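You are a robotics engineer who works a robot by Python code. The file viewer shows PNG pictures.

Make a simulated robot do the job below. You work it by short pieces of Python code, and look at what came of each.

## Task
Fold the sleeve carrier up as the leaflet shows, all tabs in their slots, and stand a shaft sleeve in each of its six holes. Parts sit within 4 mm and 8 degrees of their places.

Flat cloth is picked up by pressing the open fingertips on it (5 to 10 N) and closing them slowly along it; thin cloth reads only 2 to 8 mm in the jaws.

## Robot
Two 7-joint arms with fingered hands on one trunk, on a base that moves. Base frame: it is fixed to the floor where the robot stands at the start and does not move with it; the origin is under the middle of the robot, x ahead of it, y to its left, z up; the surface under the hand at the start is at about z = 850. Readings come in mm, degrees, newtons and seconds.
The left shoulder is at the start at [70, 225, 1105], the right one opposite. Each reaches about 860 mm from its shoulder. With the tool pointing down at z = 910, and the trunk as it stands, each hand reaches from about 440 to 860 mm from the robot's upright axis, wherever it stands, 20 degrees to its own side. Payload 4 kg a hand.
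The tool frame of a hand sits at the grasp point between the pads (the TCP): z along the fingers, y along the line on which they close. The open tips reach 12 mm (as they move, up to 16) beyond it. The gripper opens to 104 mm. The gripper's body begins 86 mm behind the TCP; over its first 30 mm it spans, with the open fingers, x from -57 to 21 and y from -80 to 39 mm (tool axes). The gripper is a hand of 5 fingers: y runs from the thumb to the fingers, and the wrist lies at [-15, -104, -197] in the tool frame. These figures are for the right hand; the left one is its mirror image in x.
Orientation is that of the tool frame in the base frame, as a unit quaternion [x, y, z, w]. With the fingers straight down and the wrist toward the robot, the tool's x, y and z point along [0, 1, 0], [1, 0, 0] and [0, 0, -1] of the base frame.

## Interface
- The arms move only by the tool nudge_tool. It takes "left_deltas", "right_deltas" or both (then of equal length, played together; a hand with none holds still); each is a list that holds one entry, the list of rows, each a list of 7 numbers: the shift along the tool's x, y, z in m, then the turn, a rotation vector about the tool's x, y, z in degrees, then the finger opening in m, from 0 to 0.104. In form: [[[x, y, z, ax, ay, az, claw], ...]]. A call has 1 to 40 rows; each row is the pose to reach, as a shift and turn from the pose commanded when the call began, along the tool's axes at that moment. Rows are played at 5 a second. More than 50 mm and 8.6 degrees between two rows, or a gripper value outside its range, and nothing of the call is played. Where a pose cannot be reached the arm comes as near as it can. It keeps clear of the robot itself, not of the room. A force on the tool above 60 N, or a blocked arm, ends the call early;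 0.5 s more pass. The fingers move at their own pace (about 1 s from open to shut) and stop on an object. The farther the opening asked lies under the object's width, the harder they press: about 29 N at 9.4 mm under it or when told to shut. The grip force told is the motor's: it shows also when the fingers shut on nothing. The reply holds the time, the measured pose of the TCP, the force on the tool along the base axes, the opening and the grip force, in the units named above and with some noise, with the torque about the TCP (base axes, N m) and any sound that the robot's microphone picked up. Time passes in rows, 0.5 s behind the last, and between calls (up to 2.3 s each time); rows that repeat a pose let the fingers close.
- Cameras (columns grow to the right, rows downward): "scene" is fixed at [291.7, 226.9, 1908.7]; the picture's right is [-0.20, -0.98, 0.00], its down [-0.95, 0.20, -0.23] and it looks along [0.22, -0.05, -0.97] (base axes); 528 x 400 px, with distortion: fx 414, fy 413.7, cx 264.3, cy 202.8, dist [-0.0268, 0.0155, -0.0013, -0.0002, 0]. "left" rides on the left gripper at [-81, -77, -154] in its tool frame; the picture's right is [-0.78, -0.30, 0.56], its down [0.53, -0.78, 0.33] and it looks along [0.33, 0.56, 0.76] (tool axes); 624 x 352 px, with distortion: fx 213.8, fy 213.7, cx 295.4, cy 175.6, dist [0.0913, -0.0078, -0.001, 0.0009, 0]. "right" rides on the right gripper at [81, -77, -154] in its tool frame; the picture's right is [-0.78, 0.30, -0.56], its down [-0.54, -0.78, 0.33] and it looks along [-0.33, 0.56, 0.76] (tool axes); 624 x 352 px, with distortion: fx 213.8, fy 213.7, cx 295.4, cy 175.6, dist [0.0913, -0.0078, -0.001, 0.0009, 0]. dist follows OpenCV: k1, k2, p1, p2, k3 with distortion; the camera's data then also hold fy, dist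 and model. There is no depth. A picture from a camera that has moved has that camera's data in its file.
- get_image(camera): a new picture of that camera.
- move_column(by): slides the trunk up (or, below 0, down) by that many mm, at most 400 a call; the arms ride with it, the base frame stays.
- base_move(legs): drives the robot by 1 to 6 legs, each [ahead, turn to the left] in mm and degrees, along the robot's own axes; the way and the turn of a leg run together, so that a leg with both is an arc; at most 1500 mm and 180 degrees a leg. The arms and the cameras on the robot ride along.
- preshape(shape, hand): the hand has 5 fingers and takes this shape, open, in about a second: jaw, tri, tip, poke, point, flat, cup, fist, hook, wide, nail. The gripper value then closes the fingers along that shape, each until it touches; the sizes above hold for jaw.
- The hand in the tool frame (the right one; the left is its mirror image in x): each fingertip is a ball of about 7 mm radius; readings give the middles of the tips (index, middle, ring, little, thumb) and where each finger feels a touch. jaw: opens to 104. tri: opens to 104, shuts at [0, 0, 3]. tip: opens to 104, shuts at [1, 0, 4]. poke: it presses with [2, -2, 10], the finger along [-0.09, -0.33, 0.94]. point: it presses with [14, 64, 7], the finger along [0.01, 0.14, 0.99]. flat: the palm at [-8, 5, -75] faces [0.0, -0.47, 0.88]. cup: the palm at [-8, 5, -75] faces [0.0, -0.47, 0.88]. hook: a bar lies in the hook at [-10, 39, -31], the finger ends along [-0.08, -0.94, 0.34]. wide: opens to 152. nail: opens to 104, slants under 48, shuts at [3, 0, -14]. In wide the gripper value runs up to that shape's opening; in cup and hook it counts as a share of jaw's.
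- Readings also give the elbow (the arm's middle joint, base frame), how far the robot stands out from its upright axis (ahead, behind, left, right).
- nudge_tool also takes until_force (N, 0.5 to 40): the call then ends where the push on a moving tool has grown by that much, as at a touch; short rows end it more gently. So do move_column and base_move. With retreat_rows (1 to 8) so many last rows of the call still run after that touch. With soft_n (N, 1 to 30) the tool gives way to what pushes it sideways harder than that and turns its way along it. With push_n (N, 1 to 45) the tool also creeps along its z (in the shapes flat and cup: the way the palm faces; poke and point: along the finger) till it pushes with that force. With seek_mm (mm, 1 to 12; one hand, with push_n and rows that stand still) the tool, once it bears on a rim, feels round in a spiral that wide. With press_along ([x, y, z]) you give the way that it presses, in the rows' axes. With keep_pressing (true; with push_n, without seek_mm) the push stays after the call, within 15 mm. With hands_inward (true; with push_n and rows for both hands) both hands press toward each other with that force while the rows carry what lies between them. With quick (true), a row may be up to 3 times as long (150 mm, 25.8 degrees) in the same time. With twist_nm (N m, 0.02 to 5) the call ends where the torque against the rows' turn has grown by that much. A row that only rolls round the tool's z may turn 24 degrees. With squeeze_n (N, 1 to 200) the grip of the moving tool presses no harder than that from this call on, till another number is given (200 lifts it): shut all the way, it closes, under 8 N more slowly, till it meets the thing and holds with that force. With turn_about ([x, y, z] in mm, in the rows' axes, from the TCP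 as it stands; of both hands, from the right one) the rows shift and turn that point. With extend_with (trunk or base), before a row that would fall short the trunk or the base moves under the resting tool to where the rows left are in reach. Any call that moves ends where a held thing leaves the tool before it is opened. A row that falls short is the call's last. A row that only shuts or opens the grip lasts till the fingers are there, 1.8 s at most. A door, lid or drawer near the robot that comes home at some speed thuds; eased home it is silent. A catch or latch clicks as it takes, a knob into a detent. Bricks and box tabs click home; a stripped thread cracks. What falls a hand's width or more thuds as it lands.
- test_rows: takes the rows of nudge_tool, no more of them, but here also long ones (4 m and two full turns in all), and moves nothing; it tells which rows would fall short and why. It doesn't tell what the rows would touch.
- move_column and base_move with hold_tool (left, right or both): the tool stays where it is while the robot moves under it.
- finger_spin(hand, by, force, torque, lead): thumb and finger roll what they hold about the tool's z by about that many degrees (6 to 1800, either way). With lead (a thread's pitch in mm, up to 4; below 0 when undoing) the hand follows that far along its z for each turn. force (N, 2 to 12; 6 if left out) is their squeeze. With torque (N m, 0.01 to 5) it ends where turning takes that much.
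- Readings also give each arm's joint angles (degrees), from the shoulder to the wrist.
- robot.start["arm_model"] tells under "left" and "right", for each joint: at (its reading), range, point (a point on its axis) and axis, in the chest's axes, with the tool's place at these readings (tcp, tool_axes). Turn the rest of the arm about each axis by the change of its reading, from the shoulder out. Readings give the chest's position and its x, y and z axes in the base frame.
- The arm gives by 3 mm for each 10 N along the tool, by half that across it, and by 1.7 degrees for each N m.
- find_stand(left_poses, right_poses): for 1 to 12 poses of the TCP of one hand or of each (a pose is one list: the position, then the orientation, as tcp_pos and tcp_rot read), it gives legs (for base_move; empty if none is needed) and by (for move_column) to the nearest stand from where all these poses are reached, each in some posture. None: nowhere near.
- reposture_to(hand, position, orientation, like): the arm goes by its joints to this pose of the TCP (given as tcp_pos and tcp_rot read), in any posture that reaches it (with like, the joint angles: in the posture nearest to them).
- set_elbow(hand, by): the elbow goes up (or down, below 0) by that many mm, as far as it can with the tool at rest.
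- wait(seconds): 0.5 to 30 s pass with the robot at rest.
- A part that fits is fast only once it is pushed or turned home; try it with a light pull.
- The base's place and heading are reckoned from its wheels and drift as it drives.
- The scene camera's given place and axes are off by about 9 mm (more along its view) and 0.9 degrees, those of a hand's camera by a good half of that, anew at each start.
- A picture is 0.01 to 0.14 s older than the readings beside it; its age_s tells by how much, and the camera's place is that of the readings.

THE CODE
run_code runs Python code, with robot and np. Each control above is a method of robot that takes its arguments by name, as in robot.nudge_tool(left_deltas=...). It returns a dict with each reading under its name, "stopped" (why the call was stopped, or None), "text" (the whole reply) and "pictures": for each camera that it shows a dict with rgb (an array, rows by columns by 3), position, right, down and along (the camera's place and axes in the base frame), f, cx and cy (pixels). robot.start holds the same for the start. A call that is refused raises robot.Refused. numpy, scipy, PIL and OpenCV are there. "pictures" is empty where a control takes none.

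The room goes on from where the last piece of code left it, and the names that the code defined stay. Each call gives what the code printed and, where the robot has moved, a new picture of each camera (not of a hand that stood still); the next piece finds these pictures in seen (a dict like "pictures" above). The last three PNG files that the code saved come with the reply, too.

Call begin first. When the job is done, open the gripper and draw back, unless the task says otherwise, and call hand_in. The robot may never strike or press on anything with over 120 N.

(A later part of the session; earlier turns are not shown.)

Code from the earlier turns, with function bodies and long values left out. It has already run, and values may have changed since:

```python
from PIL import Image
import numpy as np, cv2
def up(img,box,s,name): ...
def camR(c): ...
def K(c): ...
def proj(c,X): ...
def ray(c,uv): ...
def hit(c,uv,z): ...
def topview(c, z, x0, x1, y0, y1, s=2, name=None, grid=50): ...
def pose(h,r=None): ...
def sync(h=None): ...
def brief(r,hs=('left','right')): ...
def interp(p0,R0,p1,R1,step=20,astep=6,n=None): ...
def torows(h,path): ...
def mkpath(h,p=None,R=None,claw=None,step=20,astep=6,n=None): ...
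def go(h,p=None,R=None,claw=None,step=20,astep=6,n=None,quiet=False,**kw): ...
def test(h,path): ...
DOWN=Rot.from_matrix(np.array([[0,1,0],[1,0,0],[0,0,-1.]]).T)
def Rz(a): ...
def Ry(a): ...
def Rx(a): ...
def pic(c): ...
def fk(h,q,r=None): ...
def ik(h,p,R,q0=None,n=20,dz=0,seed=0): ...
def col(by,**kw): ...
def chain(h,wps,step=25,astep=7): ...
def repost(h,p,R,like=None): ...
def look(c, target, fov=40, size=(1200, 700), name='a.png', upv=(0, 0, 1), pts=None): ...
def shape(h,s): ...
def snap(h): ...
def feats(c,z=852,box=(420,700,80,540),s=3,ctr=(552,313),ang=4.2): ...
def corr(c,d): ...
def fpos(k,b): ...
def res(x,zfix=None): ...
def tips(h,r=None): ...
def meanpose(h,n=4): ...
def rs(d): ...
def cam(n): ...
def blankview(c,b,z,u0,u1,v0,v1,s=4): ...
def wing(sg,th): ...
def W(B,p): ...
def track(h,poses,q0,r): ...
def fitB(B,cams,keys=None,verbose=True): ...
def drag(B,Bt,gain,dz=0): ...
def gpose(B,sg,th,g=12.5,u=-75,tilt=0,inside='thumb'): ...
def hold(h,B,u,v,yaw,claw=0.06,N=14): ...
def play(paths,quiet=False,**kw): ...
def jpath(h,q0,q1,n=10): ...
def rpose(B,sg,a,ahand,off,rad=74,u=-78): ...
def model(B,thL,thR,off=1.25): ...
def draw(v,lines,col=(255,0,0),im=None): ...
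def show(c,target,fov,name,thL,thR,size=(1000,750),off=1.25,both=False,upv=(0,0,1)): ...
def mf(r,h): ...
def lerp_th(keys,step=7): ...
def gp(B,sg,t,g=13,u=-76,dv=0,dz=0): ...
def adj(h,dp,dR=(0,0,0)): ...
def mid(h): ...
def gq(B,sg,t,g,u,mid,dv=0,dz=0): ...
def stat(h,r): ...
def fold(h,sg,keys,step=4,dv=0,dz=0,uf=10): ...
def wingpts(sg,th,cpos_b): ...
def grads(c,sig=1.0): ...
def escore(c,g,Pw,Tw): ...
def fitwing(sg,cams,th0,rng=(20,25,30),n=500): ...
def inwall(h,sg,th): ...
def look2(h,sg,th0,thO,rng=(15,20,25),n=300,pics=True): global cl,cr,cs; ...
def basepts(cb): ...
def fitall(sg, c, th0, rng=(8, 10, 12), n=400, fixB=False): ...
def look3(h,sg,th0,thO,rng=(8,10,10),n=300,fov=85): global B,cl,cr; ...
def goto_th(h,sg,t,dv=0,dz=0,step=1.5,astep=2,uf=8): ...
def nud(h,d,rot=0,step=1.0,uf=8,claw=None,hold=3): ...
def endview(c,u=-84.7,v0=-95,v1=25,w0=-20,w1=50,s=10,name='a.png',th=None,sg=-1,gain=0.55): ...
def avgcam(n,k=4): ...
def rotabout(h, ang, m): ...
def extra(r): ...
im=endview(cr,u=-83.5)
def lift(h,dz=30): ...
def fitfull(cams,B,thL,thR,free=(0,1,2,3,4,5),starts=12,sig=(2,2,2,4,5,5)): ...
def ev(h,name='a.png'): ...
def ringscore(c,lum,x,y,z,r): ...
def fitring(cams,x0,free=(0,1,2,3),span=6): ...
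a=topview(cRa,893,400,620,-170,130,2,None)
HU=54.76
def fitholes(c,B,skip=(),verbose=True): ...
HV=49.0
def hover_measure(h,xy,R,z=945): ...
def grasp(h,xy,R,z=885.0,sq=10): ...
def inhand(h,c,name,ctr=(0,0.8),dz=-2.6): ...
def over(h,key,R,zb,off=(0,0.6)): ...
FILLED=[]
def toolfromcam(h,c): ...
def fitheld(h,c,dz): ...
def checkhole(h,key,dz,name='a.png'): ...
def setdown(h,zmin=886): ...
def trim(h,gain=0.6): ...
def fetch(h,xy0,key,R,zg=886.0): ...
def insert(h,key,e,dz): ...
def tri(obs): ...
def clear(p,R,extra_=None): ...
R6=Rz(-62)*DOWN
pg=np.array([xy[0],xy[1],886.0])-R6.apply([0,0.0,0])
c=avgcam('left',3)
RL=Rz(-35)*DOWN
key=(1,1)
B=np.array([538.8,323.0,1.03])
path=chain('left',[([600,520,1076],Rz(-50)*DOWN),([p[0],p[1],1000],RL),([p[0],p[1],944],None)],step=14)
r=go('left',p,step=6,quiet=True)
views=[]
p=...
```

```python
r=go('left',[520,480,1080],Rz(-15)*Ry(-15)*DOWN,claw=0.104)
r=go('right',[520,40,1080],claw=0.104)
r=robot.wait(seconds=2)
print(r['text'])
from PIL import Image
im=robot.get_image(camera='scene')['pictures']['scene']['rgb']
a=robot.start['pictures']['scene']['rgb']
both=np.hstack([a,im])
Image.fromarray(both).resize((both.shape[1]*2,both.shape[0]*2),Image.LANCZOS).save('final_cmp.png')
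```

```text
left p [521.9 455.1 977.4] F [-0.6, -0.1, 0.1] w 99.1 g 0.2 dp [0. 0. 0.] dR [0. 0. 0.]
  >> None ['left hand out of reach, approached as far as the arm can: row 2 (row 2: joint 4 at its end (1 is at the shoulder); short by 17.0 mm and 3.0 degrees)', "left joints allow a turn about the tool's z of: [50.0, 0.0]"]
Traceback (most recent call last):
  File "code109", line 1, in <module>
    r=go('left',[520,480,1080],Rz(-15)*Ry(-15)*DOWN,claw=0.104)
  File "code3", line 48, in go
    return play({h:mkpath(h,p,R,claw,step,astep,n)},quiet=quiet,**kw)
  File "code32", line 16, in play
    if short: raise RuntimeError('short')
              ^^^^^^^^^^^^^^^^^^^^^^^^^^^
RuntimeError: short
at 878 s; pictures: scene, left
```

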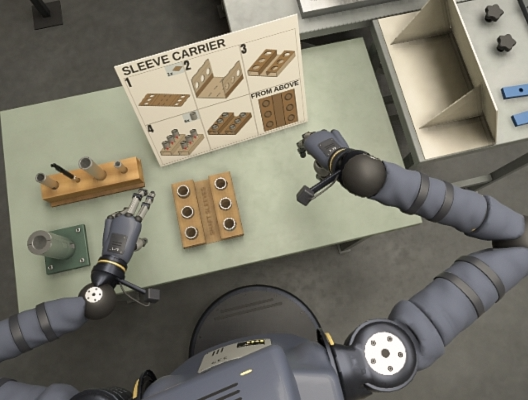

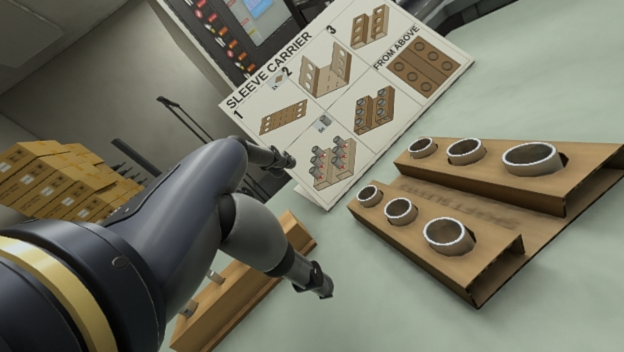

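```python
r=robot.move_column(by=100)
print(r['text'])
r=robot.nudge_tool(right_deltas=[[[0,0,0,0,0,0,0.104]]*3])
r=robot.wait(seconds=2)
print(r['text'])
from PIL import Image
im=robot.get_image(camera='scene')['pictures']['scene']['rgb']
a=robot.start['pictures']['scene']['rgb']
both=np.hstack([a,im])
Image.fromarray(both).resize((both.shape[1]*2,both.shape[0]*2),Image.LANCZOS).save('final_cmp.png')
Image.fromarray(im[30:270,130:330]).resize((1000,1200),Image.LANCZOS).save('final_zoom.png')
```

```text
time: 879.5
left_tcp_pos: [522.2, 454.1, 1075.8]
left_tcp_rot: [0.804, 0.527, 0.15, 0.231]
left_contact_force: [0.5, 0.3, -0.2]
left_ft_torque: [0.0, -0.03, 0.01]
left_gripper_width: 99.1
left_grip_force: 0.0
left_shape: tri
left_fingertips: [[-9.0, 59.0, 3.3], [7.6, 59.5, 4.1], [25.0, -6.8, -55.4], [36.0, -8.5, -62.1], [-0.4, -59.0, 2.1]]
left_joint angles: [82.9, 72.0, -116.8, 144.0, -16.1, -49.4, 95.2]
left_elbow: [266.0, 825.8, 1288.4]
right_tcp_pos: [546.5, 61.6, 1149.7]
right_tcp_rot: [0.609, 0.793, 0.001, 0.0]
right_contact_force: [0.3, 0.4, 0.2]
right_ft_torque: [-0.02, -0.01, 0.02]
right_gripper_width: 42.7
right_grip_force: 0.1
right_shape: tri
right_fingertips: [[7.6, 28.5, 3.9], [-8.5, 28.8, 4.3], [-24.9, -7.1, -55.6], [-36.7, -8.1, -62.3], [-0.1, -30.6, 3.6]]
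right_joint angles: [79.0, 71.6, -70.1, 132.3, 66.7, -73.7, 48.1]
right_elbow: [285.2, -238.4, 1297.0]
trunk travel left (down, up): [-809.0, 131.0]
robot x, y, heading: [85.7, 291.3, 1.0]
stands out: [524.0, 270.0, 601.0, 602.0]
chest position: [85.4, 290.9, 1312.9]
chest axes: [[0.9999, 0.0168, -0.0004], [-0.0168, 0.9999, 0.0], [0.0004, 0.0, 1.0]]
time: 887.5
left_tcp_pos: [521.0, 454.1, 1077.6]
left_tcp_rot: [0.803, 0.527, 0.15, 0.232]
left_contact_force: [0.4, -0.1, 0.1]
left_mean force: [-0.02, -0.09, -0.23]
left_ft_torque: [-0.02, -0.03, 0.03]
left_gripper_width: 99.1
left_grip_force: 0.2
left_shape: tri
left_fingertips: [[-9.0, 59.0, 3.3], [7.6, 59.5, 4.1], [25.0, -6.8, -55.4], [36.0, -8.5, -62.1], [-0.4, -59.0, 2.1]]
left_joint angles: [83.0, 72.1, -116.8, 144.0, -16.0, -49.4, 95.1]
left_elbow: [266.0, 825.8, 1288.4]
right_tcp_pos: [546.4, 62.1, 1151.5]
right_tcp_rot: [0.609, 0.793, 0.001, 0.0]
right_contact_force: [-0.8, 0.1, 0.4]
right_mean force: [0.08, -0.01, 0.11]
right_ft_torque: [0.0, 0.01, 0.03]
right_gripper_width: 95.5
right_grip_force: 0.0
right_shape: tri
right_fingertips: [[7.9, 57.7, 3.3], [-8.4, 57.2, 4.3], [-24.9, -7.1, -55.6], [-36.7, -8.1, -62.3], [-0.2, -59.3, 2.1]]
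right_joint angles: [79.1, 71.6, -70.0, 132.2, 66.8, -73.7, 48.1]
right_elbow: [285.2, -238.4, 1297.0]
trunk travel left (down, up): [-809.0, 131.0]
robot x, y, heading: [85.7, 291.3, 1.0]
stands out: [536.0, 270.0, 601.0, 602.0]
chest position: [85.1, 290.9, 1312.9]
chest axes: [[0.9999, 0.0168, -0.0001], [-0.0168, 0.9999, 0.0], [0.0001, 0.0, 1.0]]
at 888 s; pictures: scene, right, left, final_zoom.png
```

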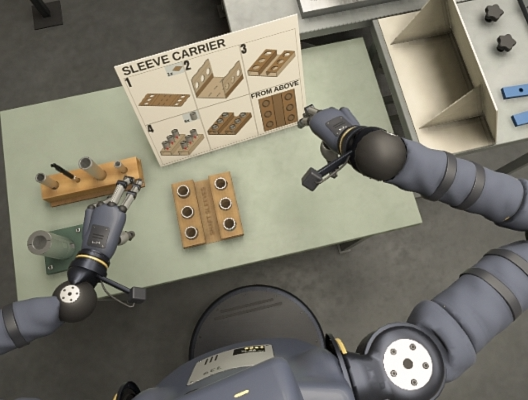

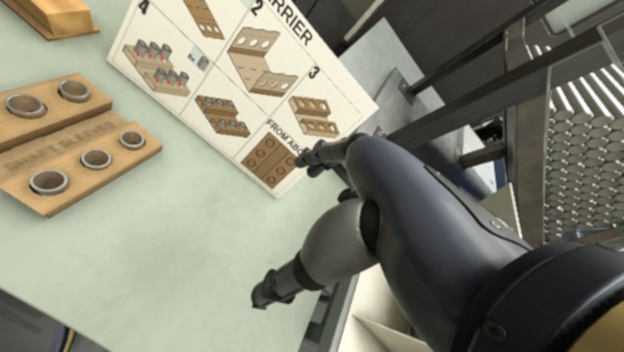

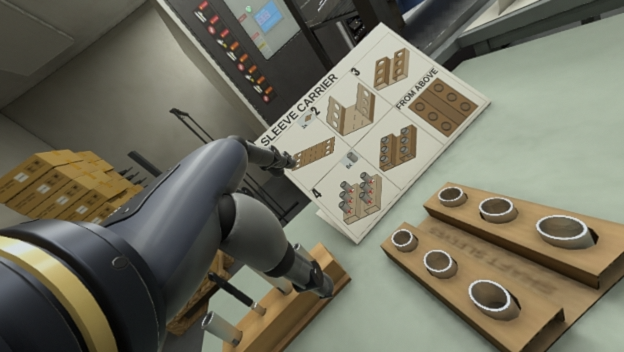

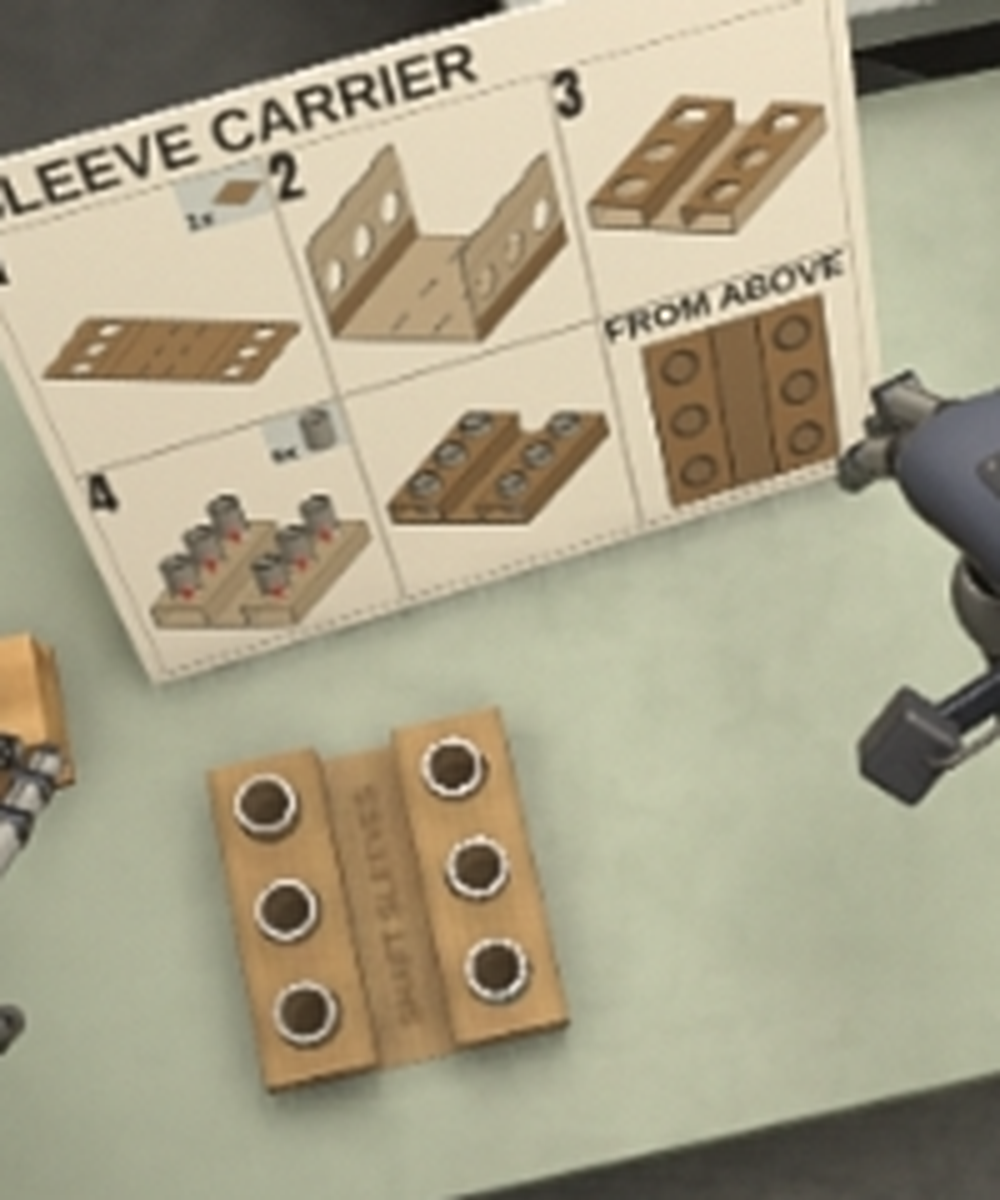

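Request:
hand_in()

```text
Handed in.
```

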